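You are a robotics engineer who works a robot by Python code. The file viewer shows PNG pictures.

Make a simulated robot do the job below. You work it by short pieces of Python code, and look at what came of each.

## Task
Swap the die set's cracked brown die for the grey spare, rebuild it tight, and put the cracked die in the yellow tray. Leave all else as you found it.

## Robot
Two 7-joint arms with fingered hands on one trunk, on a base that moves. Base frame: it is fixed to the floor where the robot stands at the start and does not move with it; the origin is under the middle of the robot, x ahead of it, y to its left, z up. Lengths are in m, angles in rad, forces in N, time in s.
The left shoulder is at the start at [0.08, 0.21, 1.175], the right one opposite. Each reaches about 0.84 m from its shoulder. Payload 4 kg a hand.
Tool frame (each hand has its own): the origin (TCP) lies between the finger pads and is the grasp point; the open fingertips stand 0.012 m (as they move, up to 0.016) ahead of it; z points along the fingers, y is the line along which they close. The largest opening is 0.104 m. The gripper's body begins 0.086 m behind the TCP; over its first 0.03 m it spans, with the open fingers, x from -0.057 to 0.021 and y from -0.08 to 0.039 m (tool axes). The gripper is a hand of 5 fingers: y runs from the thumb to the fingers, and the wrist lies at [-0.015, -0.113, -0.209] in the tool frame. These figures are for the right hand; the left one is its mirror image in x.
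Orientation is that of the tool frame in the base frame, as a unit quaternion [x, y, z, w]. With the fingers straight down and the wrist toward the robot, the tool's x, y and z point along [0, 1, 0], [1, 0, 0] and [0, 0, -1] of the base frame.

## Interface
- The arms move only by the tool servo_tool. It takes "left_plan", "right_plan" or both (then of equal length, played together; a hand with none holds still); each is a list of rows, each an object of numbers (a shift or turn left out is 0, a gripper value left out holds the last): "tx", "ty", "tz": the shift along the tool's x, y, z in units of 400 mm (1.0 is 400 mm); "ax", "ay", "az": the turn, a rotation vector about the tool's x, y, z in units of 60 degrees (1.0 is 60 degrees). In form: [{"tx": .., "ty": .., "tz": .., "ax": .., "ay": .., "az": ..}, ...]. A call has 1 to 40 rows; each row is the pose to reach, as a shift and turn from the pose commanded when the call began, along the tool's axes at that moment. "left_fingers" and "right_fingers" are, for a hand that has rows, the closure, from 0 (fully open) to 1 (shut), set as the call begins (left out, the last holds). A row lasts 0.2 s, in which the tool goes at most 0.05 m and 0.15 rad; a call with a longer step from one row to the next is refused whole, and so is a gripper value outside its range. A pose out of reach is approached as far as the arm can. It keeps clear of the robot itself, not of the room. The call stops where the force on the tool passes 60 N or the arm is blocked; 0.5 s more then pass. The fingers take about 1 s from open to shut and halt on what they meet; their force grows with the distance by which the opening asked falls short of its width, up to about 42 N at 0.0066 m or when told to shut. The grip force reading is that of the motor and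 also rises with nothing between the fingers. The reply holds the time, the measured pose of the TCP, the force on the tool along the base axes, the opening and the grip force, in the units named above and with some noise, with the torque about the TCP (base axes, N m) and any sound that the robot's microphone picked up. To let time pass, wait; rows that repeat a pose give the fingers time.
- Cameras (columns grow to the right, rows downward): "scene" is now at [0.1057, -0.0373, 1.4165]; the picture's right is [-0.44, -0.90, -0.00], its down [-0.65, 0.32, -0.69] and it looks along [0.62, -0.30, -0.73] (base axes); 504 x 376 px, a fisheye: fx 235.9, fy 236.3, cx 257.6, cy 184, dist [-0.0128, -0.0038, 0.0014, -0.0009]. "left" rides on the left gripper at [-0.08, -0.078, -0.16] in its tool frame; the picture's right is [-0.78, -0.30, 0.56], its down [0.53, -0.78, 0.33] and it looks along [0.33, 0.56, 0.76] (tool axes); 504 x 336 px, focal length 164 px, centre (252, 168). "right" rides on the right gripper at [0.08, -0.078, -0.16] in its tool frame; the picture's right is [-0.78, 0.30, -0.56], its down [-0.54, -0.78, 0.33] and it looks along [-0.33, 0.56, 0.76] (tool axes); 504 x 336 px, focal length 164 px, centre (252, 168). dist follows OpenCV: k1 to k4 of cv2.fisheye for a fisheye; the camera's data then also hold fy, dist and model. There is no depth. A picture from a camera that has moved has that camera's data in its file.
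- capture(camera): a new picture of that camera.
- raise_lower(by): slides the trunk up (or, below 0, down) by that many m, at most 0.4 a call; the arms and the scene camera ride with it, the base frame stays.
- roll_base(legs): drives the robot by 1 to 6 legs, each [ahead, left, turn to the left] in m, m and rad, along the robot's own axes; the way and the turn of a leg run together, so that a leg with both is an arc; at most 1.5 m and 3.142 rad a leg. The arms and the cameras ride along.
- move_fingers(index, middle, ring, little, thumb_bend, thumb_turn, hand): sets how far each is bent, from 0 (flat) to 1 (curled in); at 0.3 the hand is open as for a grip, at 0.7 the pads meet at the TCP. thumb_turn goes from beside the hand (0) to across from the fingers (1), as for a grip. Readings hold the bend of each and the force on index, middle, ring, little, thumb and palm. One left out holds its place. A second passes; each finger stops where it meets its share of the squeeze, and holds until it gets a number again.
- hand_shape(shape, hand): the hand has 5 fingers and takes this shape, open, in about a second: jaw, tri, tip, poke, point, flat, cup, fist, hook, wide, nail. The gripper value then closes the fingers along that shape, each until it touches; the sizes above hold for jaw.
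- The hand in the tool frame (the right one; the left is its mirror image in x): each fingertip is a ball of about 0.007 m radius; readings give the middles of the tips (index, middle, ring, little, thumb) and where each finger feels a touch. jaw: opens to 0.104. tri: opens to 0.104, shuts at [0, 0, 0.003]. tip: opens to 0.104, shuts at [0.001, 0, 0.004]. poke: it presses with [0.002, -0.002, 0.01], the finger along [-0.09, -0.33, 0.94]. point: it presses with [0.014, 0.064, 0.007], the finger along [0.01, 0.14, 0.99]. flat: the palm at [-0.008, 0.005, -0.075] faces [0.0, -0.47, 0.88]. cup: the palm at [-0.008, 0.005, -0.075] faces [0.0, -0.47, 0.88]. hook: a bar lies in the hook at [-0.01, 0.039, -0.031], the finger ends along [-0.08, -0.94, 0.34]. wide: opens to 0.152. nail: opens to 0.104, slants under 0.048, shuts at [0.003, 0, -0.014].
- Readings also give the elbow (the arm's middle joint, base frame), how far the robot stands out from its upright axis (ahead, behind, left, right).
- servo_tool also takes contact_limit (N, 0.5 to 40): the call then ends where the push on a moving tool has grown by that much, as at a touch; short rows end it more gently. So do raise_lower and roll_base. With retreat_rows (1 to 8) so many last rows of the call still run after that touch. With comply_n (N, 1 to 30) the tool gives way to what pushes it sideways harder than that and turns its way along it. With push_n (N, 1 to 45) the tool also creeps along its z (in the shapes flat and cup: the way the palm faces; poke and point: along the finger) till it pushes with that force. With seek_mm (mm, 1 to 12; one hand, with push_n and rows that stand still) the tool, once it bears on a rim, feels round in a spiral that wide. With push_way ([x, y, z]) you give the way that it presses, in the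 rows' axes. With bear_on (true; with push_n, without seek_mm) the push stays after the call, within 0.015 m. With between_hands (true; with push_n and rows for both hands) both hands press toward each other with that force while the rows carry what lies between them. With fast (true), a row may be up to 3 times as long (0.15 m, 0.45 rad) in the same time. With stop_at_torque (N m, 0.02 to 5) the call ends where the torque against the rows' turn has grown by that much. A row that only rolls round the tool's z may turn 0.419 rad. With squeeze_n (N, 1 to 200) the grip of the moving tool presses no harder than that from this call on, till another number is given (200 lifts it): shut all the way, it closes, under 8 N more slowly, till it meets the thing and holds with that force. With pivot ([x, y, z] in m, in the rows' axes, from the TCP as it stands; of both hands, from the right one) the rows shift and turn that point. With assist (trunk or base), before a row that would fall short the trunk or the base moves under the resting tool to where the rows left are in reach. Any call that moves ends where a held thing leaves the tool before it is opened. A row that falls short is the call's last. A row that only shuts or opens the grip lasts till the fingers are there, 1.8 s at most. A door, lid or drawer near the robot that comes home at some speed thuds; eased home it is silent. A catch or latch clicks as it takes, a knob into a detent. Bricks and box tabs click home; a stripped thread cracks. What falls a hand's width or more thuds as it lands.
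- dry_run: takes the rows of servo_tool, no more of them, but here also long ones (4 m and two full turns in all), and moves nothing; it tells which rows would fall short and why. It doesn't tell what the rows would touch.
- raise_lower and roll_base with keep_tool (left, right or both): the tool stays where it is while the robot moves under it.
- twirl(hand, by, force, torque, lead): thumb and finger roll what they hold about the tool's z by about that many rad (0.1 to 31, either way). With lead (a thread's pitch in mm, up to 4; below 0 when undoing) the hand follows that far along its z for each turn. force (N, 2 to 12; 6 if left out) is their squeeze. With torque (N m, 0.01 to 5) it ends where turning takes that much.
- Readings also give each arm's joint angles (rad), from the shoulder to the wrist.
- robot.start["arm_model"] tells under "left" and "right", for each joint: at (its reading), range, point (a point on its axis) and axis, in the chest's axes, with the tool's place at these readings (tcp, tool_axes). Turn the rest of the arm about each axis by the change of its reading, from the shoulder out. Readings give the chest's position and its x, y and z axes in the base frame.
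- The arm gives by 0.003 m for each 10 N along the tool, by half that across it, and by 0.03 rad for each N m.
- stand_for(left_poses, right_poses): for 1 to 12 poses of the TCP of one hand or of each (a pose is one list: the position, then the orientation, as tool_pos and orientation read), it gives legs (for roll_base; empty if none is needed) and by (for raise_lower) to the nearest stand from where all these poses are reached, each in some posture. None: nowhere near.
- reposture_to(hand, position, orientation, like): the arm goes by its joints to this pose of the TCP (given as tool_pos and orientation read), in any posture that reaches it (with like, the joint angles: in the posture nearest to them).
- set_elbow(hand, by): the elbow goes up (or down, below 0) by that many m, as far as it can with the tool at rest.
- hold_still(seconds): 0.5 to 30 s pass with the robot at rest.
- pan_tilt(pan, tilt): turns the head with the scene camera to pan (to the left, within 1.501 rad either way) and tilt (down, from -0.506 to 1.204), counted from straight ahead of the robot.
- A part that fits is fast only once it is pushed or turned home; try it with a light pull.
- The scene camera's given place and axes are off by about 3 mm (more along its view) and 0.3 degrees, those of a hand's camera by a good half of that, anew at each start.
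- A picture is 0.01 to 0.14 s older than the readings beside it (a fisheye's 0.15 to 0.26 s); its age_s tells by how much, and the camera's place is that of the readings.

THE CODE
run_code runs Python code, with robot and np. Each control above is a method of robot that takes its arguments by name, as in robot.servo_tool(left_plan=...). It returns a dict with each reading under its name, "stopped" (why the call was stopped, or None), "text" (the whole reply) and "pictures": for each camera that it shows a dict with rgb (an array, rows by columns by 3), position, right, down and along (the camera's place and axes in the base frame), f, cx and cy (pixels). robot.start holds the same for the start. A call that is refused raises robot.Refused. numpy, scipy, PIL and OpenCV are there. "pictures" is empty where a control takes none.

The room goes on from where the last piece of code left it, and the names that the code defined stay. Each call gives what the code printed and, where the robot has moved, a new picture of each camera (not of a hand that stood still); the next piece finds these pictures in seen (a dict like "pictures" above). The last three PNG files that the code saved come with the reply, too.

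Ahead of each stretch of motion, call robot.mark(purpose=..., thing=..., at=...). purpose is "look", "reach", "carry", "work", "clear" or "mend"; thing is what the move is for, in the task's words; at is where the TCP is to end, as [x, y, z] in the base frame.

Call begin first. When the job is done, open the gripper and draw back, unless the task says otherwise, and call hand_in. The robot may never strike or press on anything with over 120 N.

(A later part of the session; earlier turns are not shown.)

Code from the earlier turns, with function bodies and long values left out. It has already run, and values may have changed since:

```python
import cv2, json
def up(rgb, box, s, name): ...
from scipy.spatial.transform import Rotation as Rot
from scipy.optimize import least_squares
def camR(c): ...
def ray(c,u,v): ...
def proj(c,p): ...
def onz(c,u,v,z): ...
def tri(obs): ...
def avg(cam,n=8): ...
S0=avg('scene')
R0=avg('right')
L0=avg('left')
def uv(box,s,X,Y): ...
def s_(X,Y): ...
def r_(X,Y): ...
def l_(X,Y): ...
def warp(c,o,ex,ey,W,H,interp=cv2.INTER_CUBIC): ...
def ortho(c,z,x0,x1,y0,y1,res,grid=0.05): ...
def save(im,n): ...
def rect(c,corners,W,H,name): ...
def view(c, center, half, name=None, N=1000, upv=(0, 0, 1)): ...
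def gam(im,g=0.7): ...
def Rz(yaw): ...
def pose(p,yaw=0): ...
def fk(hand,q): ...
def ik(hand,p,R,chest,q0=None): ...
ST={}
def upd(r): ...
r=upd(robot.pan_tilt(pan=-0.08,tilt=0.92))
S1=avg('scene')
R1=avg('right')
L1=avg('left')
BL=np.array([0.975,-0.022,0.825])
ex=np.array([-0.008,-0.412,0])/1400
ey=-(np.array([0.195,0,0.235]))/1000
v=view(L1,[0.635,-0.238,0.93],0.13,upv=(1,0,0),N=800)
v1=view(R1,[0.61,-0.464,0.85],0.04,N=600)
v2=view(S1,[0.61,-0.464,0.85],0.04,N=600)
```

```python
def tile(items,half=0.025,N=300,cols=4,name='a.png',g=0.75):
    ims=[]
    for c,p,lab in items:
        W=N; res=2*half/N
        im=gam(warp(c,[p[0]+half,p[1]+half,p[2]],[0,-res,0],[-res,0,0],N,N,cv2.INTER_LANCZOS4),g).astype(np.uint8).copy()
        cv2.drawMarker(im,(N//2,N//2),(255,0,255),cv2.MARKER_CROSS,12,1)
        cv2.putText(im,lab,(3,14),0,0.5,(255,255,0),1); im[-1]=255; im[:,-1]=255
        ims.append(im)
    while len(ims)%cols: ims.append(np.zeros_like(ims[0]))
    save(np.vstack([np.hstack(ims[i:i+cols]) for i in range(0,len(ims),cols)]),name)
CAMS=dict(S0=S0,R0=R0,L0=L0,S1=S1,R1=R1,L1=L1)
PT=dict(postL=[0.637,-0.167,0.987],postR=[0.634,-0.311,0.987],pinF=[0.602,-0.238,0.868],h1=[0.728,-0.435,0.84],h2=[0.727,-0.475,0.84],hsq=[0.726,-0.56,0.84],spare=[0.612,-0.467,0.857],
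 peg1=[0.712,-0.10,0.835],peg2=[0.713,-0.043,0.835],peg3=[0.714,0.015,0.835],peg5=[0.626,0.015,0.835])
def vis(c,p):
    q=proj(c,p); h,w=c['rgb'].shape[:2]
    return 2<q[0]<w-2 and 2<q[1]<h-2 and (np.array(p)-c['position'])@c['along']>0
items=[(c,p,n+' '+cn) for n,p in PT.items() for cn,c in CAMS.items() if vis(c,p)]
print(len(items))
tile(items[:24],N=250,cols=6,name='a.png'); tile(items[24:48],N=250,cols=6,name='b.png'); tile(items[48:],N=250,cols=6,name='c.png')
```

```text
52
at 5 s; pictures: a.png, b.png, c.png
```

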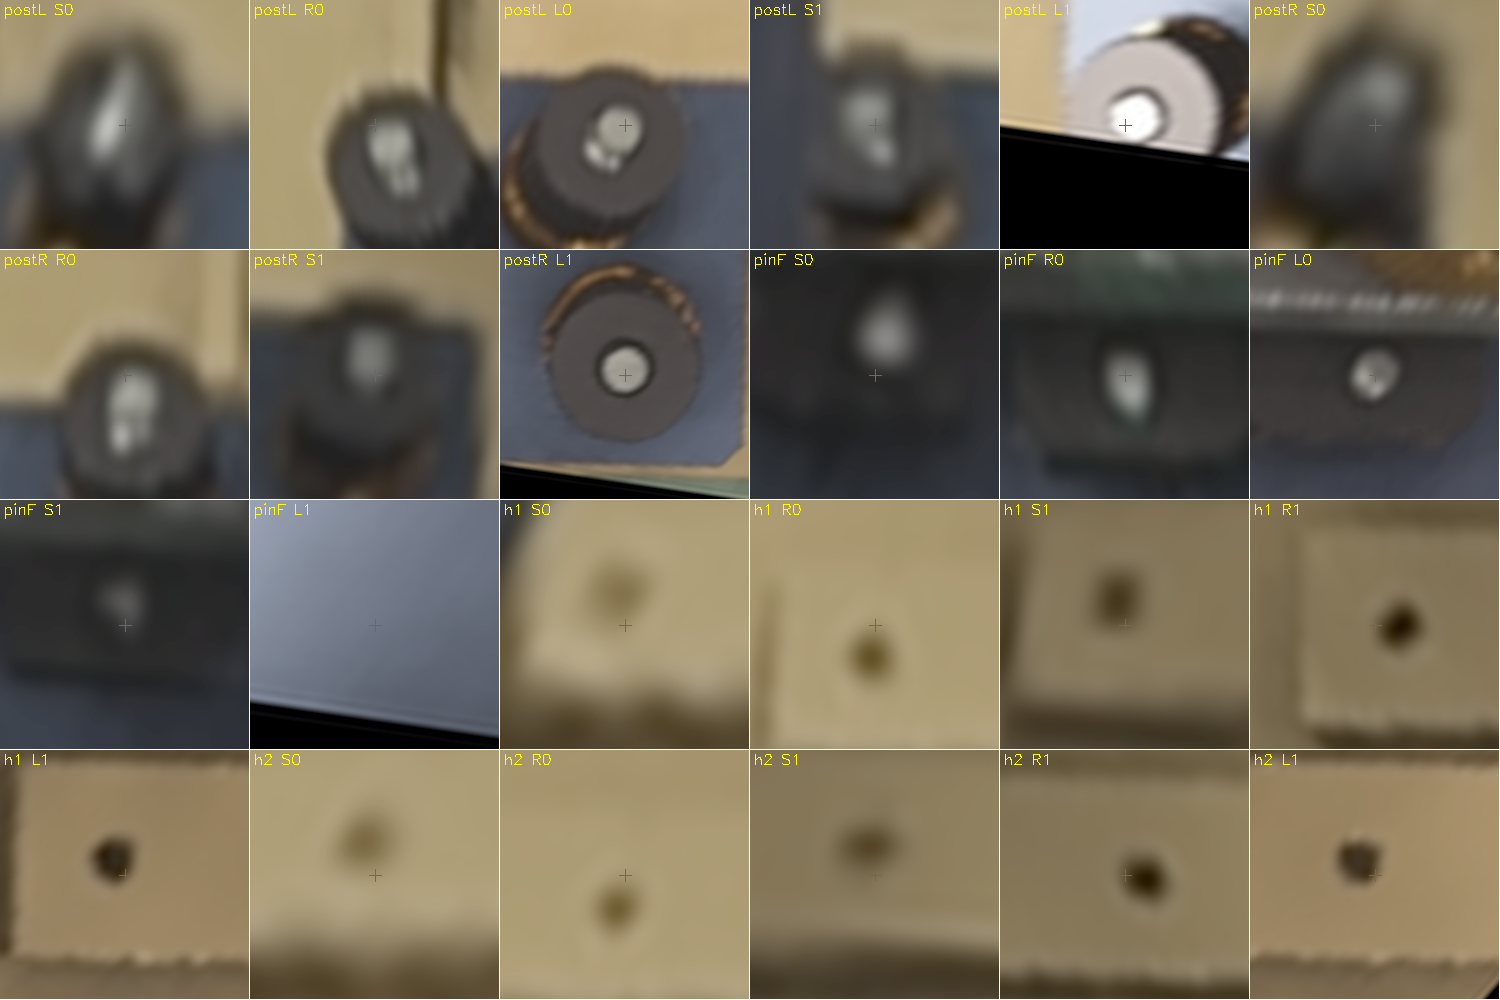

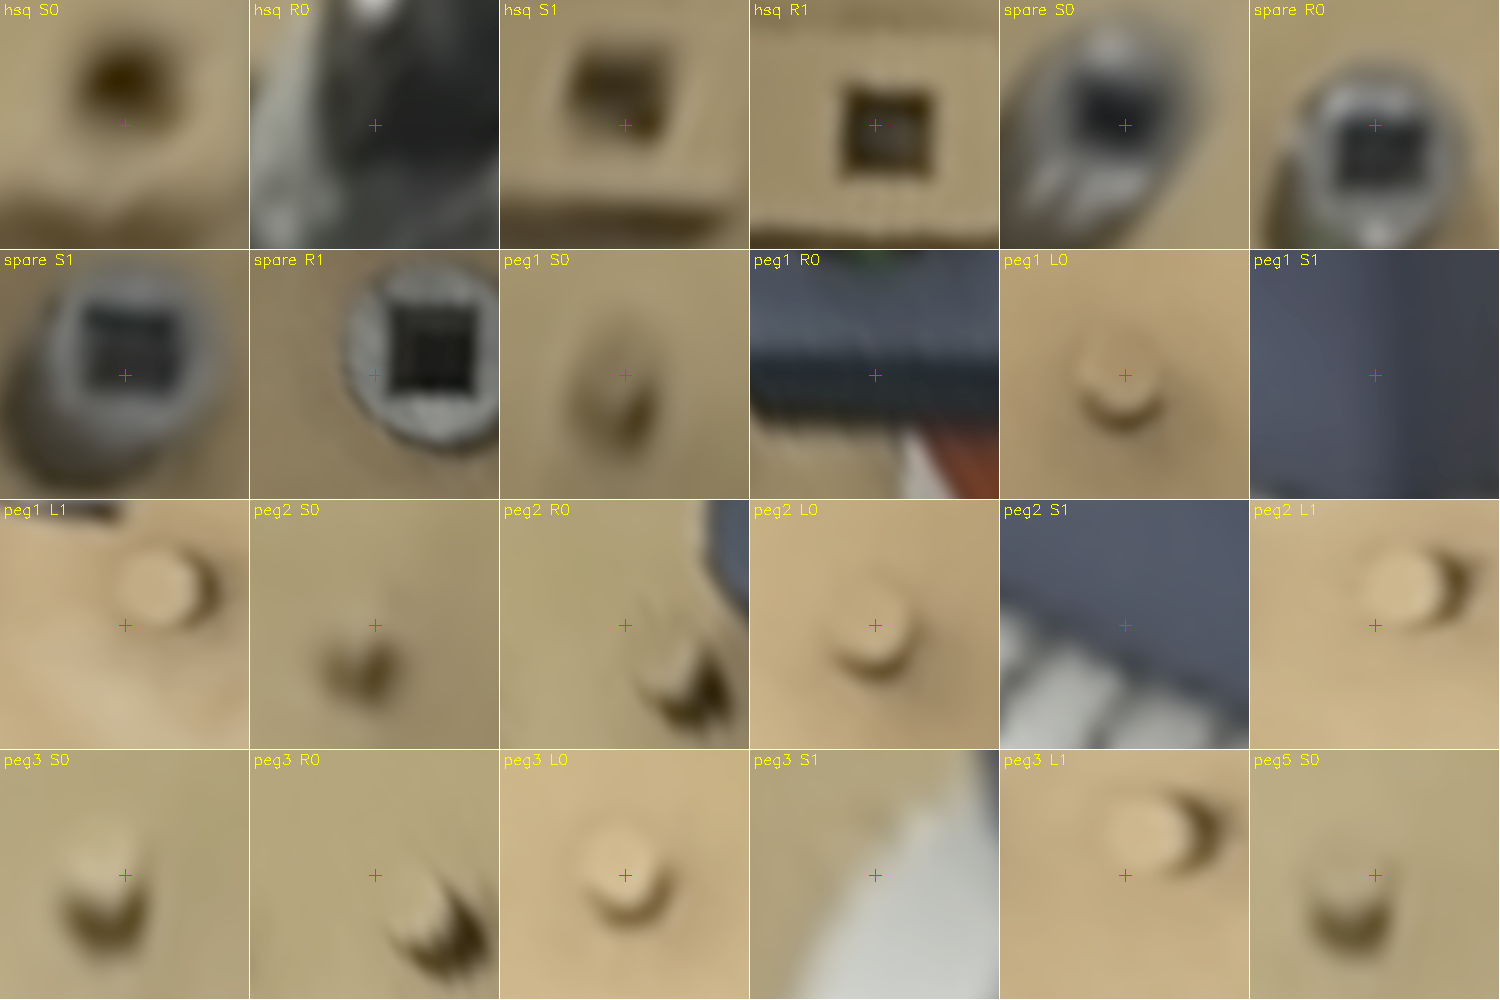

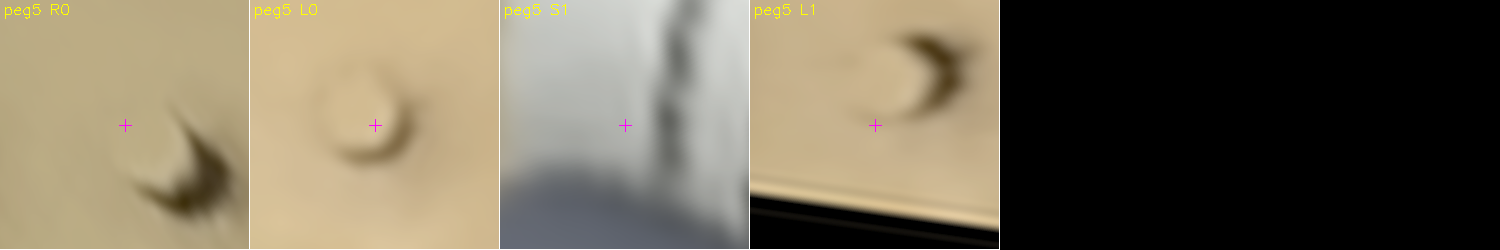

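```python
raw=dict(postL=dict(R0=(141,143),L0=(120,128),S1=(118,110),L1=(135,116)),
postR=dict(S0=(134,86),R0=(135,142),S1=(121,102),L1=(125,119)),
pinF=dict(S0=(136,83),R0=(127,128),L0=(127,121),S1=(122,98)),
h1=dict(S0=(118,94),R0=(120,156),S1=(117,100),R1=(150,124),L1=(113,110)),
h2=dict(S0=(116,91),R0=(117,157),S1=(118,97),R1=(144,129),L1=(109,112)),
hsq=dict(S0=(127,87),S1=(120,96),R1=(138,135)),
spare=dict(S0=(119,111),R0=(130,153),S1=(131,102),R1=(182,101)),
peg1=dict(L0=(121,122),L1=(160,87)),peg2=dict(L0=(122,123),L1=(152,87),R0=(168,152)),
peg3=dict(L0=(117,113),L1=(147,84),R0=(162,156)),peg5=dict(R0=(152,147),L0=(107,106),L1=(138,80)))
OBS=[]
def addobs(n,cn,p,X,Y,half=0.025,N=250,sig=0.35):
    res=2*half/N; w=np.array([p[0]+half-Y*res,p[1]+half-X*res,p[2]])
    OBS.append((n,cn,proj(CAMS[cn],w),sig))
for n,d in raw.items():
    for cn,(X,Y) in d.items(): addobs(n,cn,PT[n],X,Y)
def corr(c,e,b=None):
    R=camR(c); U,_,Vt=np.linalg.svd(R); R=U@Vt
    p=c['position']+R@e[:3]; R=R@Rot.from_rotvec(e[3:6]).as_matrix()
    if b is not None:
        Rb=Rot.from_rotvec(b[3:6]).as_matrix(); o=np.array([0,0,1.1]); p=Rb@(p-o)+o+b[:3]; R=Rb@R
    d=dict(c); d.update(position=p,right=R[:,0],down=R[:,1],along=R[:,2]); return d
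def BA(odo=0.003,verbose=True):
    names=sorted({o[0] for o in OBS}); cn_all=sorted({o[1] for o in OBS})
    def unpack(x):
        E=dict(S=x[:6],R=x[6:12],L=x[12:18]); b=x[18:24]; Pp={n:x[24+3*i:27+3*i] for i,n in enumerate(names)}
        return E,b,Pp
    def f(x):
        E,b,Pp=unpack(x); cc={cn:corr(CAMS[cn],E[cn[0]],b if cn[1:]=='0' else None) for cn in cn_all}
        r=[(proj(cc[cn],Pp[n])-q)/s for n,cn,q,s in OBS]
        pr=[E['S']/[.003,.003,.005,.005,.005,.005],E['R']/[.0017,.0017,.0025,.003,.003,.003],E['L']/[.0017,.0017,.0025,.003,.003,.003],b/[odo,odo,odo/3,odo/3,odo/3,odo]]
        pr+=[(Pp[n]-PT[n])/0.05 for n in names]
        return np.concatenate(r+pr)
    x0=np.r_[np.zeros(24),np.concatenate([PT[n] for n in names])]
    s=least_squares(f,x0,x_scale=0.001,loss='soft_l1',f_scale=2); E,b,Pp=unpack(s.x)
    cov=np.linalg.inv(s.jac.T@s.jac); sd=np.sqrt(np.diag(cov))
    if verbose:
        print('cost',s.cost,len(OBS),'base',b)
        for k in E: print(k,E[k])
        for i,n in enumerate(names): print(n,Pp[n],sd[24+3*i:27+3*i])
    return E,b,Pp,f(s.x)
E,b0,PP,res=BA(0.0003); E,b0,PP,res=BA(0.005)
```

```text
cost 9.54635708965315 40 base [-0.0001 -0.     -0.     -0.      0.     -0.    ]
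S [ 0.001   0.0008  0.0027 -0.0065  0.0018  0.0055]
R [-0.     -0.0003 -0.0014 -0.0003  0.0007  0.0016]
L [ 0.0003  0.0002 -0.0009 -0.0007  0.0002 -0.0007]
h1 [ 0.7312 -0.4365  0.8309] [0.0015 0.0015 0.0021]
h2 [ 0.7296 -0.4763  0.8314] [0.0015 0.0015 0.0021]
hsq [ 0.7278 -0.5619  0.8322] [0.002  0.0017 0.003 ]
peg1 [ 0.7191 -0.1008  0.821 ] [0.0016 0.0016 0.0024]
peg2 [ 0.7198 -0.0417  0.8223] [0.0016 0.0016 0.0022]
peg3 [0.7216 0.0197 0.822 ] [0.0017 0.0018 0.0024]
peg5 [0.6318 0.0215 0.8224] [0.0015 0.0017 0.0022]
pinF [ 0.6015 -0.2384  0.8692] [0.0014 0.0014 0.002 ]
postL [ 0.6371 -0.1678  0.9844] [0.0013 0.0013 0.0017]
postR [ 0.6337 -0.3118  0.9849] [0.0013 0.0012 0.0017]
spare [ 0.6198 -0.4744  0.8387] [0.0016 0.0015 0.0022]
cost 8.840078973892027 40 base [-0.0016 -0.0002 -0.0002 -0.0002  0.0001  0.0012]
S [ 0.0006  0.0015  0.002  -0.006   0.0017  0.0049]
R [ 0.0004 -0.0003 -0.0009 -0.0001  0.0009  0.001 ]
L [-0.0001  0.0001 -0.0002 -0.0012 -0.0003 -0.0022]
h1 [ 0.7323 -0.4367  0.8288] [0.002  0.0015 0.0034]
h2 [ 0.7308 -0.4766  0.8294] [0.002  0.0016 0.0034]
hsq [ 0.7288 -0.5624  0.8304] [0.0024 0.0019 0.0041]
peg1 [ 0.7196 -0.0996  0.8186] [0.0021 0.0021 0.0035]
peg2 [ 0.7202 -0.0402  0.8198] [0.0021 0.0024 0.0035]
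peg3 [0.7219 0.0216 0.8195] [0.0022 0.0028 0.0036]
peg5 [0.6317 0.0231 0.82  ] [0.0019 0.0027 0.0035]
pinF [ 0.6017 -0.2381  0.8675] [0.0017 0.0016 0.003 ]
postL [ 0.6373 -0.167   0.983 ] [0.0016 0.0016 0.0024]
postR [ 0.6342 -0.3116  0.9835] [0.0015 0.0013 0.0025]
spare [ 0.6203 -0.4748  0.8369] [0.0018 0.0016 0.0034]
at 5 s; pictures: none, as the robot has not moved
```

```python
E,b0,PP,res=BA(0.0005,False)
def CC(cn): return corr(CAMS[cn],E[cn[0]],b0 if cn[1:]=='0' else None)
pL=PP['postL'].copy(); pR=PP['postR'].copy(); pC=(pL+pR)/2
yaw0=-np.arctan2(pL[0]-pR[0],pL[1]-pR[1]); print(pC,yaw0)
def circ(c,z,r,n=48):
    a=np.linspace(0,2*np.pi,n+1); return np.stack([c[0]+r*np.cos(a),c[1]+r*np.sin(a),np.full(n+1,z)],1)
def rectw(c,z,hx,hy,yaw):
    q=np.array([[hx,hy],[hx,-hy],[-hx,-hy],[-hx,hy],[hx,hy]]); R=np.array([[np.cos(yaw),-np.sin(yaw)],[np.sin(yaw),np.cos(yaw)]])
    q=q@R.T+np.array(c[:2]); return np.c_[q,np.full(5,z)]
def overlay(c,center,half,wires,N=750,g=0.7,upv=(0,0,1)):
    v=view(c,center,half,N=N,upv=upv); im=gam(v['rgb'],g).astype(np.uint8).copy()
    cols=[(255,0,0),(0,255,0),(0,255,255),(255,0,255),(255,255,0),(255,255,255)]
    for i,w in enumerate(wires):
        q=proj(v,w)
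        if len(q)>6:
            for a in q[::2]: cv2.circle(im,(int(a[0]*16),int(a[1]*16)),16,cols[i%6],-1,cv2.LINE_AA,4)
        else: cv2.polylines(im,[(q*16).astype(np.int32)],False,cols[i%6],1,cv2.LINE_AA,4)
    return im
def postw(p): return [circ(p,0.9844,0.0045),circ(p,0.976,0.015),circ(p,0.964,0.015),circ(p,0.958,0.0165)]
wires=postw(pL)+postw(pR)+[rectw(pC,0.958,0.028,0.097,yaw0),rectw(pC,0.946,0.028,0.097,yaw0)]
ims=[overlay(CC('L0'),[pL[0],pL[1],0.965],0.04,wires,500),overlay(CC('R0'),[pL[0],pL[1],0.965],0.04,wires,500),overlay(CC('L1'),[pL[0],pL[1],0.965],0.04,wires,500)]
ims2=[overlay(CC('R1'),[pR[0],pR[1],0.965],0.04,wires,500),overlay(CC('R0'),[pR[0],pR[1],0.965],0.04,wires,500),overlay(CC('L1'),[pR[0],pR[1],0.965],0.04,wires,500)]
save(np.vstack([np.hstack(ims),np.hstack(ims2)]),'a.png')
wires=[rectw(pC,0.958,0.028,0.097,yaw0),rectw(pC,0.946,0.028,0.097,yaw0),rectw(pC,0.900,0.032,0.097,yaw0),rectw(pC,0.890,0.032,0.097,yaw0),rectw(pC,0.84,0.055,0.1,yaw0),rectw(pC,0.815,0.055,0.1,yaw0),circ(pC,0.9,0.028),circ(pC,0.915,0.028)]
save(np.hstack([overlay(CC('R0'),[pC[0],pC[1],0.9],0.135,wires),overlay(CC('L0'),[pC[0],pC[1],0.9],0.135,wires)]),'b.png')
```

```text
[ 0.6354 -0.2398  0.9846] -0.023177569355948342
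at 5 s; pictures: a.png, b.png
```

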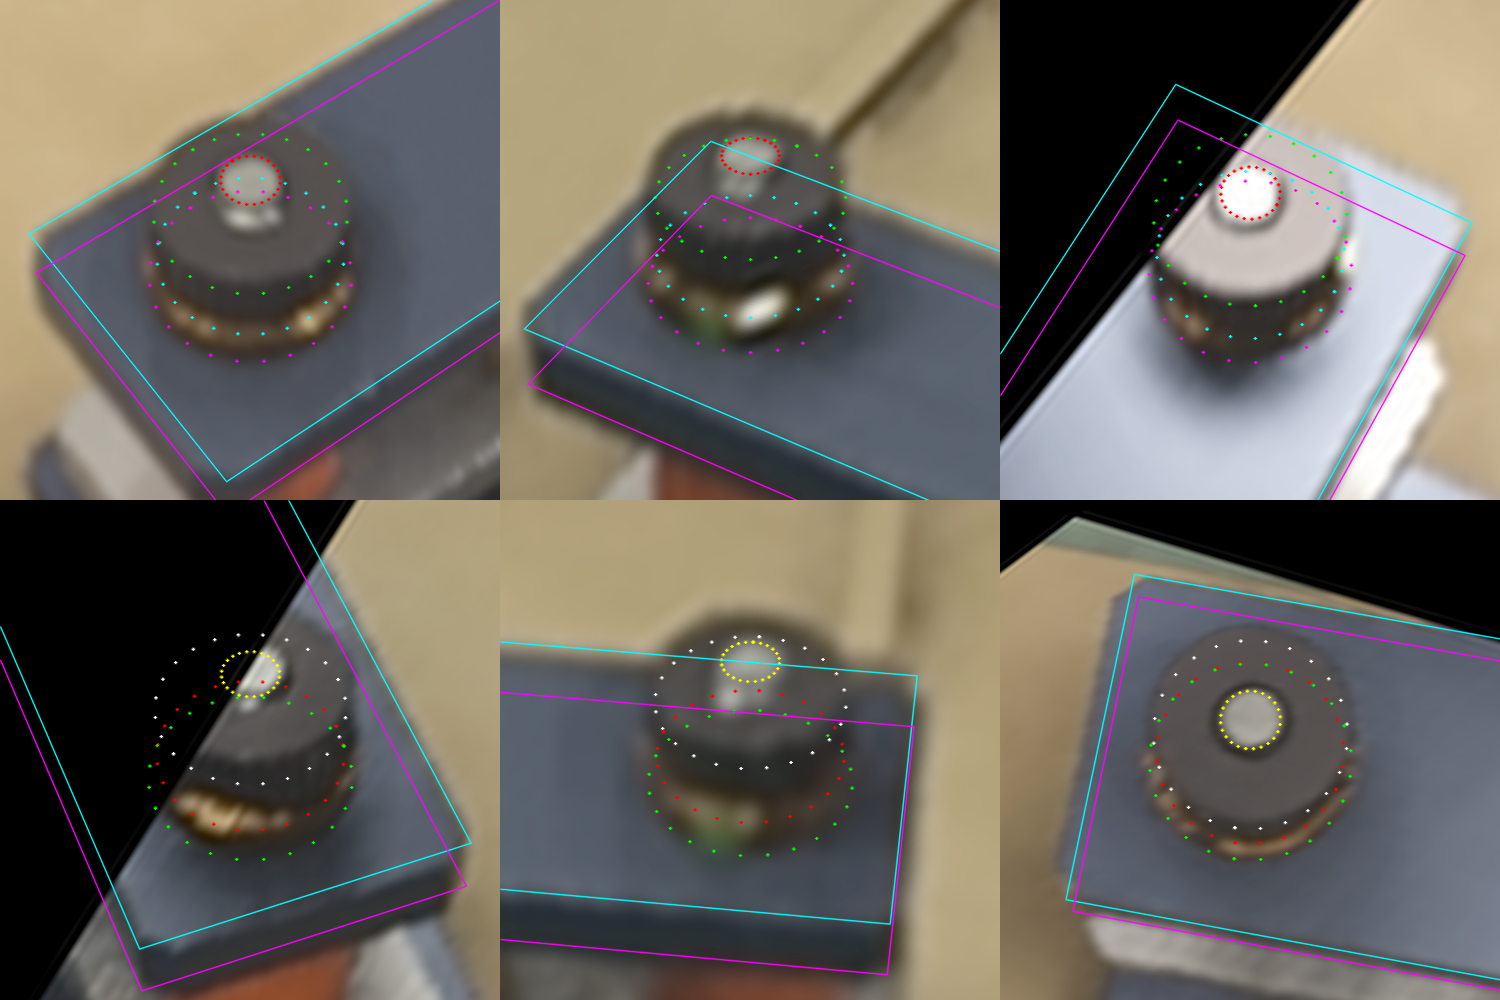

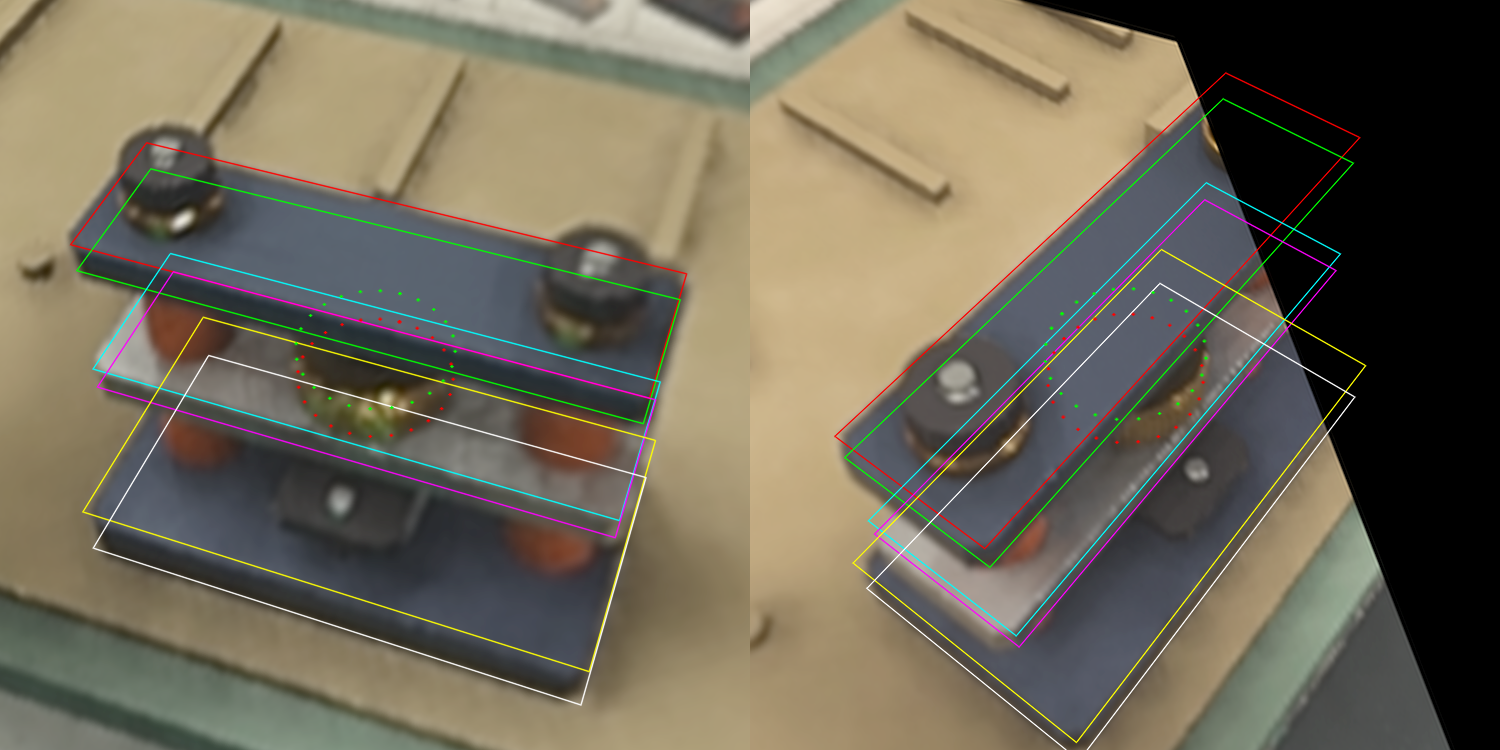

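```python
def cur(h): return np.array(ST[h+'_tool_pos']),Rot.from_quat(ST[h+'_orientation'])
def yawof(R):
    y=R.as_matrix()[:,1]; return np.arctan2(y[1],y[0])
def torow(p0,R0_,p,R):
    t=R0_.inv().apply(p-p0)/0.4; a=(R0_.inv()*R).as_rotvec()/(np.pi/3)
    return dict(tx=float(t[0]),ty=float(t[1]),tz=float(t[2]),ax=float(a[0]),ay=float(a[1]),az=float(a[2]))
def dense(p0,R0_,wps,blend=0.03):
    # polyline with rounded corners; wps = [(pos, yaw|Rot|None)]
    Ps=[np.array(p0,float)]; Rs=[R0_]
    for p,y in wps:
        Ps.append(np.array(p,float)); Rs.append(Rs[-1] if y is None else (y if isinstance(y,Rot) else Rz(y)))
    V=[np.r_[p,(R0_.inv()*R).as_rotvec()] for p,R in zip(Ps,Rs)]
    out=[V[0]]
    for i in range(1,len(V)):
        if i<len(V)-1:
            la=np.linalg.norm(Ps[i]-Ps[i-1]); lb=np.linalg.norm(Ps[i+1]-Ps[i])
            bl=blend[i-1] if isinstance(blend,(list,tuple)) else blend
            a=V[i]+(V[i-1]-V[i])*min(0.5,bl/max(la,1e-6)); b=V[i]+(V[i+1]-V[i])*min(0.5,bl/max(lb,1e-6))
            out+= [(1-t)**2*a+2*t*(1-t)*V[i]+t*t*b for t in np.linspace(0,1,12)]
        else: out.append(V[i])
    return np.array(out)
def plan(h,wps,v=0.035,w=0.11,n=None,blend=0.03,ease=True,start=None):
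    p0,R0_=cur(h) if start is None else start
    D=dense(p0,R0_,wps,blend); d=np.diff(D,axis=0)
    s=np.r_[0,np.cumsum(np.maximum(np.linalg.norm(d[:,:3],axis=1)/v,np.linalg.norm(d[:,3:],axis=1)/w)+1e-9)]
    m=max(1,int(np.ceil(s[-1]*(1.2 if ease else 1)+(1 if ease else 0)-1e-6)))
    if n is not None: m=max(m,n)
    t=np.arange(1,m+1)/m
    if ease: t=0.4*t+0.6*(3*t**2-2*t**3)
    X=np.stack([np.interp(t*s[-1],s,D[:,k]) for k in range(6)],1)
    return [torow(p0,R0_,x[:3],R0_*Rot.from_rotvec(x[3:])) for x in X]
def rep(h):
    p,R=cur(h); z=R.as_matrix()[:,2]
    print(h,'t',ST['time_s'],'p',p,'yaw %.3f'%yawof(R),'tilt',np.round(z[:2],3),'F',ST[h+'_force'],'M',ST[h+'_moment'],'w',ST[h+'_gripper_width'],'gf',ST[h+'_grasp_force'],'ff',ST[h+'_finger forces'],'elbow',ST[h+'_elbow'],'q',ST[h+'_joint angles'])
def extra(r):
    ls=[l for l in r['text'].split('\n') if l.split(':')[0] not in robot.start]
    if r['stopped'] or ls: print('STOP:',r['stopped'],'|',ls)
def go(left=None,right=None,lf=None,rf=None,hold=0,dry=False,pk={},**kw):
    a={}; pl={h:plan(h,w,**pk) for h,w in (('left',left),('right',right)) if w is not None}
    n=max(len(x) for x in pl.values())
    for h,w in (('left',left),('right',right)):
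        if w is not None:
            rows=plan(h,w,**{**pk,'n':n}); a[h+'_plan']=rows+[rows[-1]]*hold
    if dry: print(n,robot.dry_run(**a)['text']); return
    if lf is not None: a['left_fingers']=float(lf)
    if rf is not None: a['right_fingers']=float(rf)
    r=upd(robot.servo_tool(**a,**kw)); extra(r)
    for h in pl: rep(h)
    return r
def g1(h,wps,f=None,**kw):
    return go(**{h:wps,h[0]+'f':f},**kw)
def still(h,f=None,n=1,**kw):
    a={h+'_plan':[dict(tx=0.0)]*n}
    if f is not None: a[h+'_fingers']=float(f)
    r=upd(robot.servo_tool(**a,**kw)); extra(r); rep(h); return r
go(left=[([pL[0],pL[1],1.05],-0.4),([pL[0],pL[1],1.005],-0.4)],right=[([0.62,-0.44,1.05],0.25)],dry=True)
for y in (0,-0.4,-0.8):
    q,ep,er,mg=ik('left',np.array([pL[0],pL[1],0.98]),Rz(y).as_matrix(),np.array(ST['chest position'])); print(y,q,mg,fk('left',q)[2][3]+ST['chest position'])
```

```text
10 every row is in reach
left fingertips at the last pose, as now bent (base frame): [[0.687, -0.195, 1.003], [0.695, -0.18, 1.002], [0.702, -0.165, 1.006], [0.705, -0.15, 1.025], [0.582, -0.144, 1.004]]
right fingertips at the last pose, as now bent (base frame): [[0.672, -0.42, 1.047], [0.678, -0.436, 1.046], [0.682, -0.452, 1.05], [0.684, -0.467, 1.069], [0.561, -0.455, 1.049]]
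0 [-1.2894  0.6333  0.9849  1.9954 -0.647  -1.6108 -0.056 ] 0.39634691928083354 [ 0.3025 -0.1816  0.9876]
-0.4 [-0.8409  0.4659  0.5932  2.0107 -0.1457 -1.757  -0.2607] 0.25008778088021955 [ 0.3433 -0.1118  0.9605]
-0.8 [-0.181   0.4495 -0.0263  1.9343  0.3639 -1.8106 -0.3998] 0.19654138725812098 [ 0.3822 -0.0347  0.957 ]
at 5 s; pictures: scene
```

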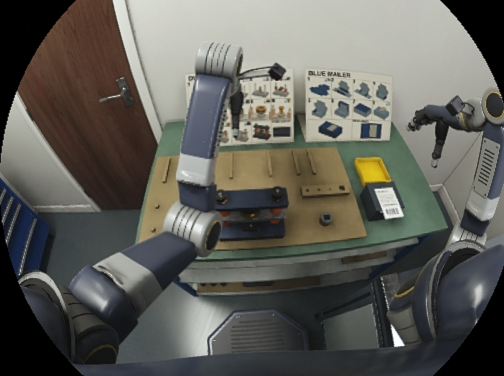

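```python
robot.mark(purpose='reach',thing='left nut of the die set',at=[float(pL[0]),float(pL[1]),0.9785])
r=upd(robot.hand_shape(shape='tip',hand='left')); extra(r)
r=upd(robot.hand_shape(shape='tip',hand='right')); extra(r)
r=go(left=[([pL[0],pL[1],1.06],-0.4),([pL[0],pL[1],1.005],-0.4)],right=[([0.62,-0.43,1.04],0.25)],lf=0.5,rf=0.5)
print(r['text'])
```

```text
STOP: None | ["left joints allow a turn about the tool's z of: [0.524, -3.491]", "right joints allow a turn about the tool's z of: [2.094, -3.665]"]
left t 10.3 p [ 0.6376 -0.1689  1.0064] yaw -0.404 tilt [0. 0.] F [0.6, 0.2, 0.0] M [0.03, -0.01, 0.04] w 0.05 gf 0.1 ff [0.0, 0.1, 0.0, 0.0, 0.0, 0.0] elbow [0.3681, -0.1155, 0.9678] q [-0.738, 0.538, 0.471, 2.033, -0.15, -1.866, -0.248]
right t 10.3 p [ 0.6181 -0.4307  1.0405] yaw 0.255 tilt [-0.007  0.001] F [-0.1, -0.4, 0.6] M [0.0, -0.01, -0.02] w 0.0512 gf 0.1 ff [0.0, 0.1, 0.0, 0.0, 0.0, 0.1] elbow [0.3676, -0.669, 1.0715] q [1.098, 1.021, -1.147, 2.176, 0.932, -1.642, 0.485]
time_s: 10.3
left_tool_pos: [0.6376, -0.1689, 1.0064]
left_orientation: [0.835, 0.551, 0.0, 0.0]
left_force: [0.6, 0.2, 0.0]
left_moment: [0.03, -0.01, 0.04]
left_gripper_width: 0.05
left_grasp_force: 0.1
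left_shape: tip
left_bend: [0.5, 0.93, 0.95, 0.96, 0.53, 1.0]
left_finger forces: [0.0, 0.1, 0.0, 0.0, 0.0, 0.0]
left_fingertips: [[-0.0004, 0.0333, 0.0041], [0.0095, -0.0023, -0.0472], [0.0249, -0.0069, -0.0553], [0.0366, -0.0076, -0.0631], [0.0001, -0.0338, 0.0032]]
left_joint angles: [-0.738, 0.538, 0.471, 2.033, -0.15, -1.866, -0.248]
left_elbow: [0.3681, -0.1155, 0.9678]
right_tool_pos: [0.6181, -0.4307, 1.0405]
right_orientation: [0.611, 0.791, -0.002, -0.003]
right_force: [-0.1, -0.4, 0.6]
right_moment: [0.0, -0.01, -0.02]
right_gripper_width: 0.0512
right_grasp_force: 0.1
right_shape: tip
right_bend: [0.5, 0.93, 0.95, 0.96, 0.52, 1.0]
right_finger forces: [0.0, 0.1, 0.0, 0.0, 0.0, 0.1]
right_fingertips: [[0.0012, 0.0331, 0.0039], [-0.009, -0.0034, -0.0468], [-0.025, -0.0074, -0.0553], [-0.036, -0.0078, -0.0626], [-0.0002, -0.0342, 0.0025]]
right_joint angles: [1.098, 1.021, -1.147, 2.176, 0.932, -1.642, 0.485]
right_elbow: [0.3676, -0.669, 1.0715]
left joints allow a turn about the tool's z of: [0.524, -3.491]
right joints allow a turn about the tool's z of: [2.094, -3.665]
trunk travel left (down, up): [-0.61, 0.23]
robot x, y, heading: [0.1905, -0.221, -0.004]
stands out: [0.496, 0.27, 0.3, 0.52]
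chest position: [0.1938, -0.2253, 1.2347]
chest axes: [[1.0, -0.0015, -0.0021], [0.0015, 1.0, 0.001], [0.002, -0.001, 1.0]]
head pan, tilt: [-0.082, 0.922]
at 10 s; pictures: scene, right, left
```

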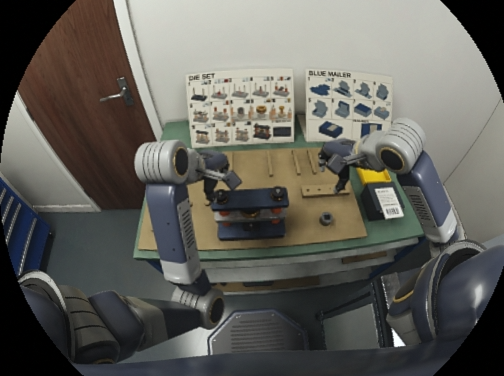

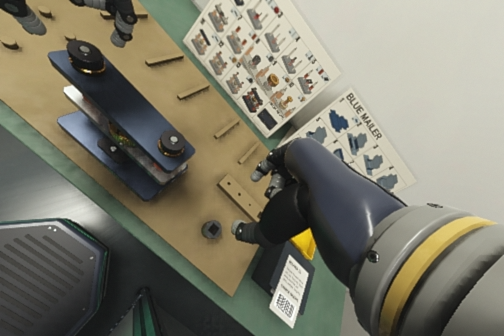

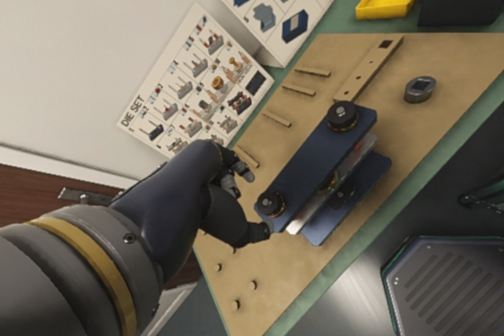

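```python
def snap(tag,which='SRL',n=5):
    for k,cam in (('S','scene'),('R','right'),('L','left')):
        if k in which: CAMS[k+tag]=avg(cam,n)
snap('2')
for n in PP: PT[n]=list(PP[n])
items=[(CAMS[cn],PT[n],n+' '+cn) for n in ('postL','postR','pinF','h1','h2','hsq','spare','peg5') for cn in ('S2','R2','L2')]
tile(items,half=0.02,N=250,cols=6,name='a.png')
def tips(h):
    p,R=cur(h); return p+R.apply(np.array(ST[h+'_fingertips']))
def ball(c,p,r=0.007):
    a=p-c['position']; a/=np.linalg.norm(a); u=np.cross(a,[0,0,1]); u/=np.linalg.norm(u); v=np.cross(a,u); t=np.linspace(0,2*np.pi,49)[:,None]
    return p+r*(np.cos(t)*u+np.sin(t)*v)
def postw(p): return [circ(p,0.9844,0.0045),circ(p,0.9805,0.016),circ(p,0.9685,0.016),circ(p,0.957,0.017)]
T=tips('left')
save(np.hstack([overlay(CC(cn),[pL[0],pL[1],0.985],0.05,postw(pL)+[ball(CC(cn),T[0]),ball(CC(cn),T[4])]) for cn in ('L2','R2')]),'b.png')
```

```text
at 10 s; pictures: a.png, b.png
```

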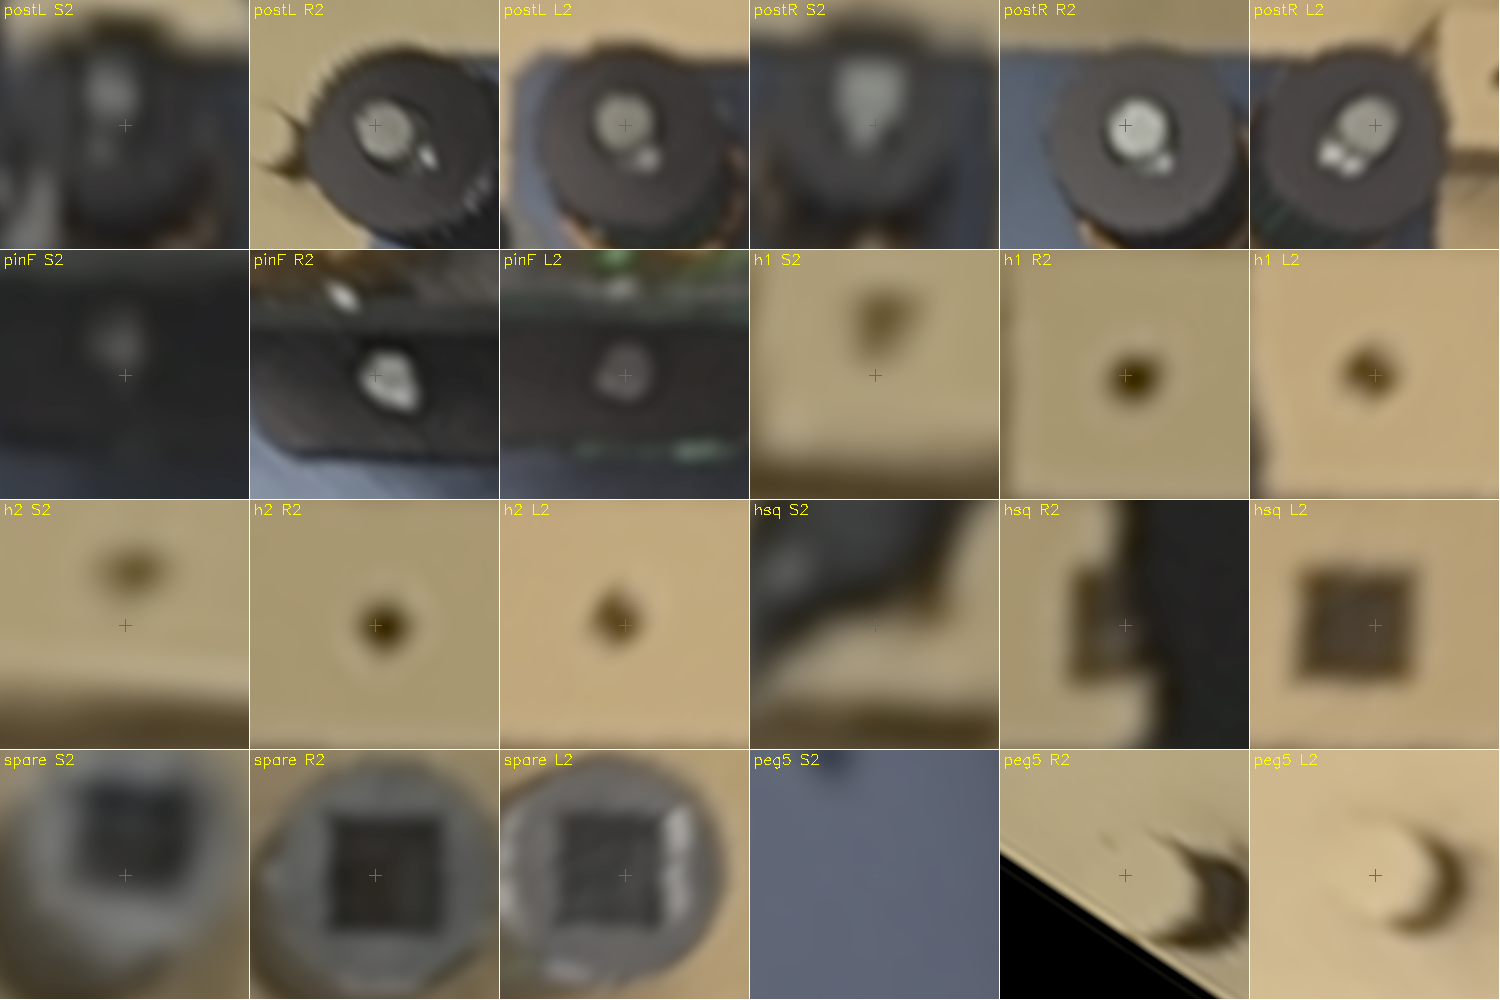

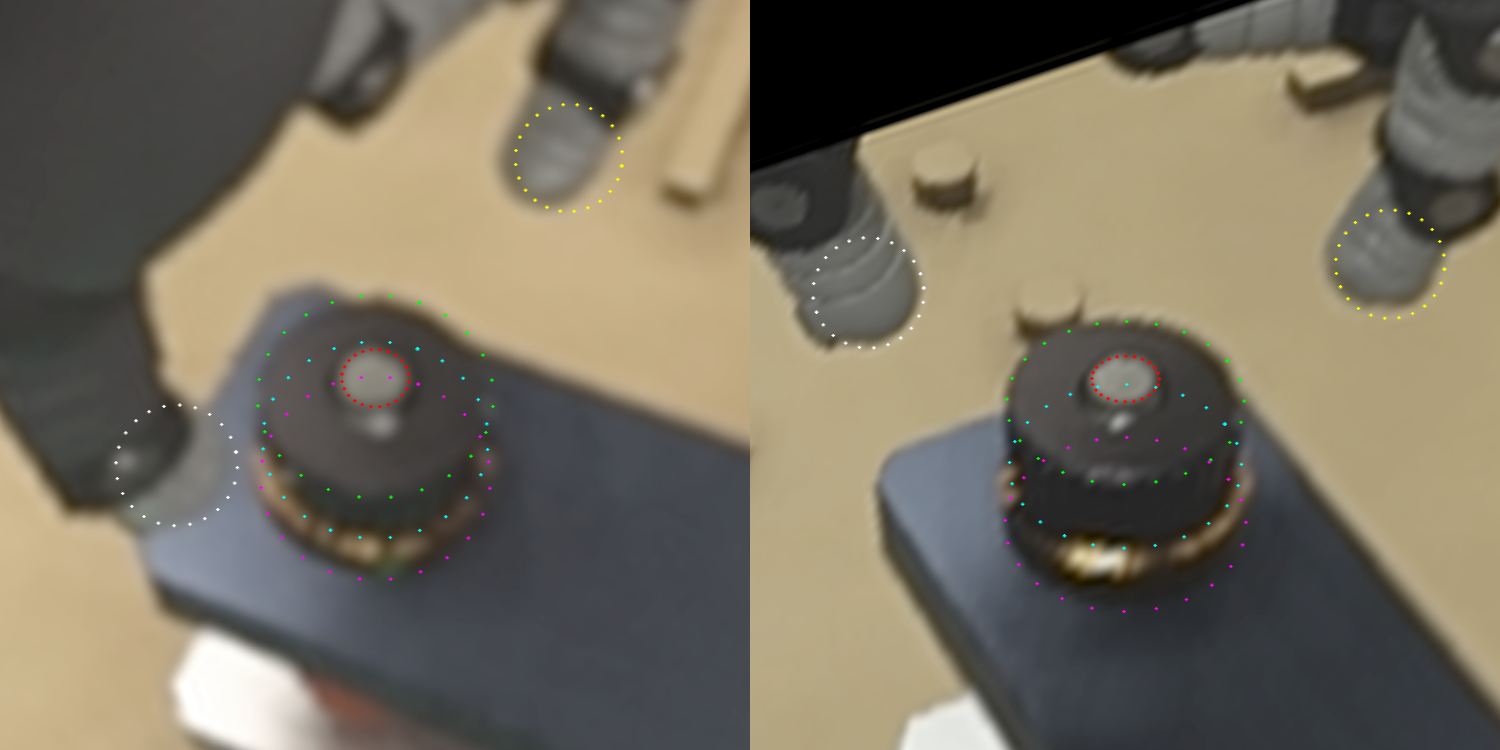

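```python
raw=dict(postL=dict(S2=(111,90),R2=(134,129),L2=(125,122)),postR=dict(S2=(120,90),R2=(137,127),L2=(117,123)),pinF=dict(S2=(117,93),R2=(136,126),L2=(125,119)),
h1=dict(S2=(132,71),R2=(135,129),L2=(120,122)),h2=dict(S2=(133,72),R2=(134,126),L2=(117,120)),hsq=dict(L2=(107,125)),spare=dict(S2=(134,86),R2=(135,125),L2=(110,120)))
for n,d in raw.items():
    for cn,(X,Y) in d.items(): addobs(n,cn,PT[n],X,Y,half=0.02)
E,b0,PP,res=BA(0.0005)
pL=PP['postL'].copy(); pR=PP['postR'].copy(); pC=(pL+pR)/2; yaw0=-np.arctan2(pL[0]-pR[0],pL[1]-pR[1]); print(pC,yaw0)
g1('left',[([pL[0],pL[1],0.978],-0.4)],contact_limit=6)
r=still('left',f=1.0,n=1,squeeze_n=6); print(r['text'])
```

```text
cost 14.44766788333622 59 base [-0.0004 -0.0001 -0.     -0.      0.     -0.0001]
S [ 0.0015  0.0005  0.0045 -0.0058  0.001   0.0042]
R [-0.0004 -0.0014  0.0002  0.0003  0.0017  0.0017]
L [-0.0001 -0.0005 -0.0007  0.0008 -0.0001 -0.0018]
h1 [ 0.7326 -0.4369  0.8309] [0.001  0.0011 0.0018]
h2 [ 0.7311 -0.4766  0.8315] [0.001  0.0011 0.0018]
hsq [ 0.7296 -0.5619  0.8317] [0.0012 0.0014 0.002 ]
peg1 [ 0.7206 -0.1011  0.821 ] [0.001  0.0011 0.0024]
peg2 [ 0.7213 -0.0419  0.822 ] [0.001  0.0011 0.0022]
peg3 [0.7231 0.0196 0.8216] [0.001  0.0013 0.0023]
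peg5 [0.6333 0.0213 0.8219] [0.0008 0.0012 0.0022]
pinF [ 0.6027 -0.239   0.8692] [0.0008 0.0009 0.0017]
postL [ 0.6381 -0.1681  0.9844] [0.0007 0.0007 0.0015]
postR [ 0.6349 -0.3121  0.9844] [0.0007 0.0008 0.0015]
spare [ 0.6215 -0.4748  0.8377] [0.0009 0.0011 0.0018]
[ 0.6365 -0.2401  0.9844] -0.022466233422169773
STOP: None | ["left joints allow a turn about the tool's z of: [3.665, -3.491]"]
left t 11.8 p [ 0.6362 -0.1672  0.9775] yaw -0.396 tilt [-0.003  0.005] F [1.2, 0.0, 0.7] M [-0.02, 0.0, 0.01] w 0.05 gf 0.0 ff [0.0, 0.0, 0.0, 0.0, 0.1, 0.1] elbow [0.3459, -0.0957, 0.9568] q [-0.757, 0.433, 0.492, 2.026, -0.11, -1.765, -0.215]
STOP: None | ['left_mean force: [0.48, -0.03, -0.02]', 'left_touch: [[0.0, 0.0163, 0.0043], -, -, -, [-0.0005, -0.0149, 0.0026]]', 'right_mean force: [-0.06, -0.1, -0.25]', "left joints allow a turn about the tool's z of: [3.665, -3.491]"]
left t 13.7 p [ 0.6369 -0.1673  0.9779] yaw -0.396 tilt [-0.001  0.004] F [1.1, -0.6, -0.2] M [0.0, 0.01, -0.03] w 0.0281 gf 6.1 ff [6.3, 0.0, 0.0, 0.0, 4.0, 0.0] elbow [0.3459, -0.0957, 0.9568] q [-0.757, 0.433, 0.492, 2.026, -0.11, -1.765, -0.215]
time_s: 13.7
left_tool_pos: [0.6369, -0.1673, 0.9779]
left_orientation: [0.832, 0.554, 0.001, -0.002]
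left_force: [1.1, -0.6, -0.2]
left_mean force: [0.48, -0.03, -0.02]
left_moment: [0.0, 0.01, -0.03]
left_gripper_width: 0.0281
left_grasp_force: 6.1
left_shape: tip
left_bend: [0.59, 0.96, 0.98, 0.99, 0.59, 1.0]
left_finger forces: [6.3, 0.0, 0.0, 0.0, 4.0, 0.0]
left_fingertips: [[-0.0002, 0.0209, 0.0047], [0.0086, -0.0027, -0.0529], [0.0252, -0.0073, -0.0604], [0.0356, -0.0075, -0.0654], [-0.0002, -0.0204, 0.0033]]
left_touch: [[0.0, 0.0163, 0.0043], -, -, -, [-0.0005, -0.0149, 0.0026]]
left_joint angles: [-0.757, 0.433, 0.492, 2.026, -0.11, -1.765, -0.215]
left_elbow: [0.3459, -0.0957, 0.9568]
right_tool_pos: [0.6184, -0.4308, 1.0407]
right_orientation: [0.612, 0.791, -0.002, -0.003]
right_force: [-0.2, -0.1, 1.4]
right_mean force: [-0.06, -0.1, -0.25]
right_moment: [0.01, -0.02, 0.02]
right_gripper_width: 0.0512
right_grasp_force: 0.2
right_shape: tip
right_bend: [0.5, 0.93, 0.95, 0.96, 0.52, 1.0]
right_finger forces: [0.0, 0.0, 0.1, 0.1, 0.0, 0.0]
right_fingertips: [[0.0012, 0.0331, 0.0039], [-0.009, -0.0034, -0.0468], [-0.025, -0.0074, -0.0553], [-0.036, -0.0078, -0.0626], [-0.0002, -0.0342, 0.0025]]
right_joint angles: [1.096, 1.023, -1.145, 2.176, 0.934, -1.644, 0.485]
right_elbow: [0.3676, -0.669, 1.0715]
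left joints allow a turn about the tool's z of: [3.665, -3.491]
trunk travel left (down, up): [-0.61, 0.23]
robot x, y, heading: [0.1905, -0.221, -0.004]
stands out: [0.495, 0.27, 0.3, 0.52]
chest position: [0.1942, -0.2254, 1.2347]
chest axes: [[1.0, -0.0016, -0.0024], [0.0016, 1.0, 0.0011], [0.0024, -0.0011, 1.0]]
head pan, tilt: [-0.082, 0.922]
at 14 s; pictures: scene, left
```

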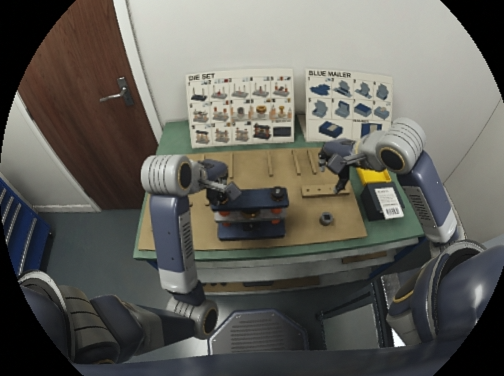

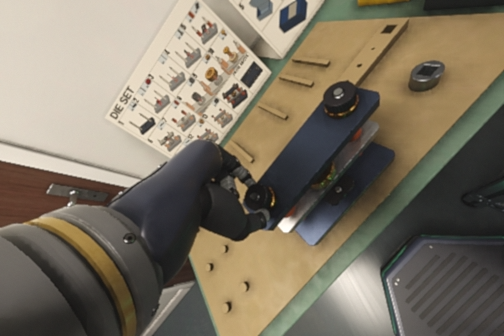

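```python
snap('3','RL',3)
robot.mark(purpose='work',thing='left nut: undo',at=[float(pL[0]),float(pL[1]),0.995])
r=upd(robot.twirl(hand='left',by=-6.28,force=8,lead=-1.5)); extra(r); rep('left')
snap('4','RL',3)
def nutw(p,dz): return [circ(p,0.9844,0.0045),circ(p,0.9805+dz,0.0155),circ(p,0.9675+dz,0.0155),circ(p,0.957,0.017)]
save(np.vstack([np.hstack([overlay(CC(k+t),[pL[0],pL[1],0.975],0.035,nutw(pL,0),550) for k in 'LR']) for t in '34']),'a.png')
```

```text
STOP: None | ['left_mean force: [-0.34, 0.01, -0.34]', 'right_mean force: [0.03, 0.0, 0.08]', 'fingers rolled: -6.283', 'strokes: 3']
left t 42.2 p [ 0.6366 -0.1695  0.9797] yaw 2.737 tilt [ 0.    -0.012] F [-0.1, 0.1, 0.2] M [0.0, 0.03, -0.01] w 0.0345 gf 0.1 ff [0.0, 0.0, 0.0, 0.0, 0.0, 0.0] elbow [0.4407, -0.2651, 1.2331] q [-0.92, 1.56, 1.73, 1.0, -1.946, -2.0, 2.615]
at 42 s; pictures: scene, left, a.png
```

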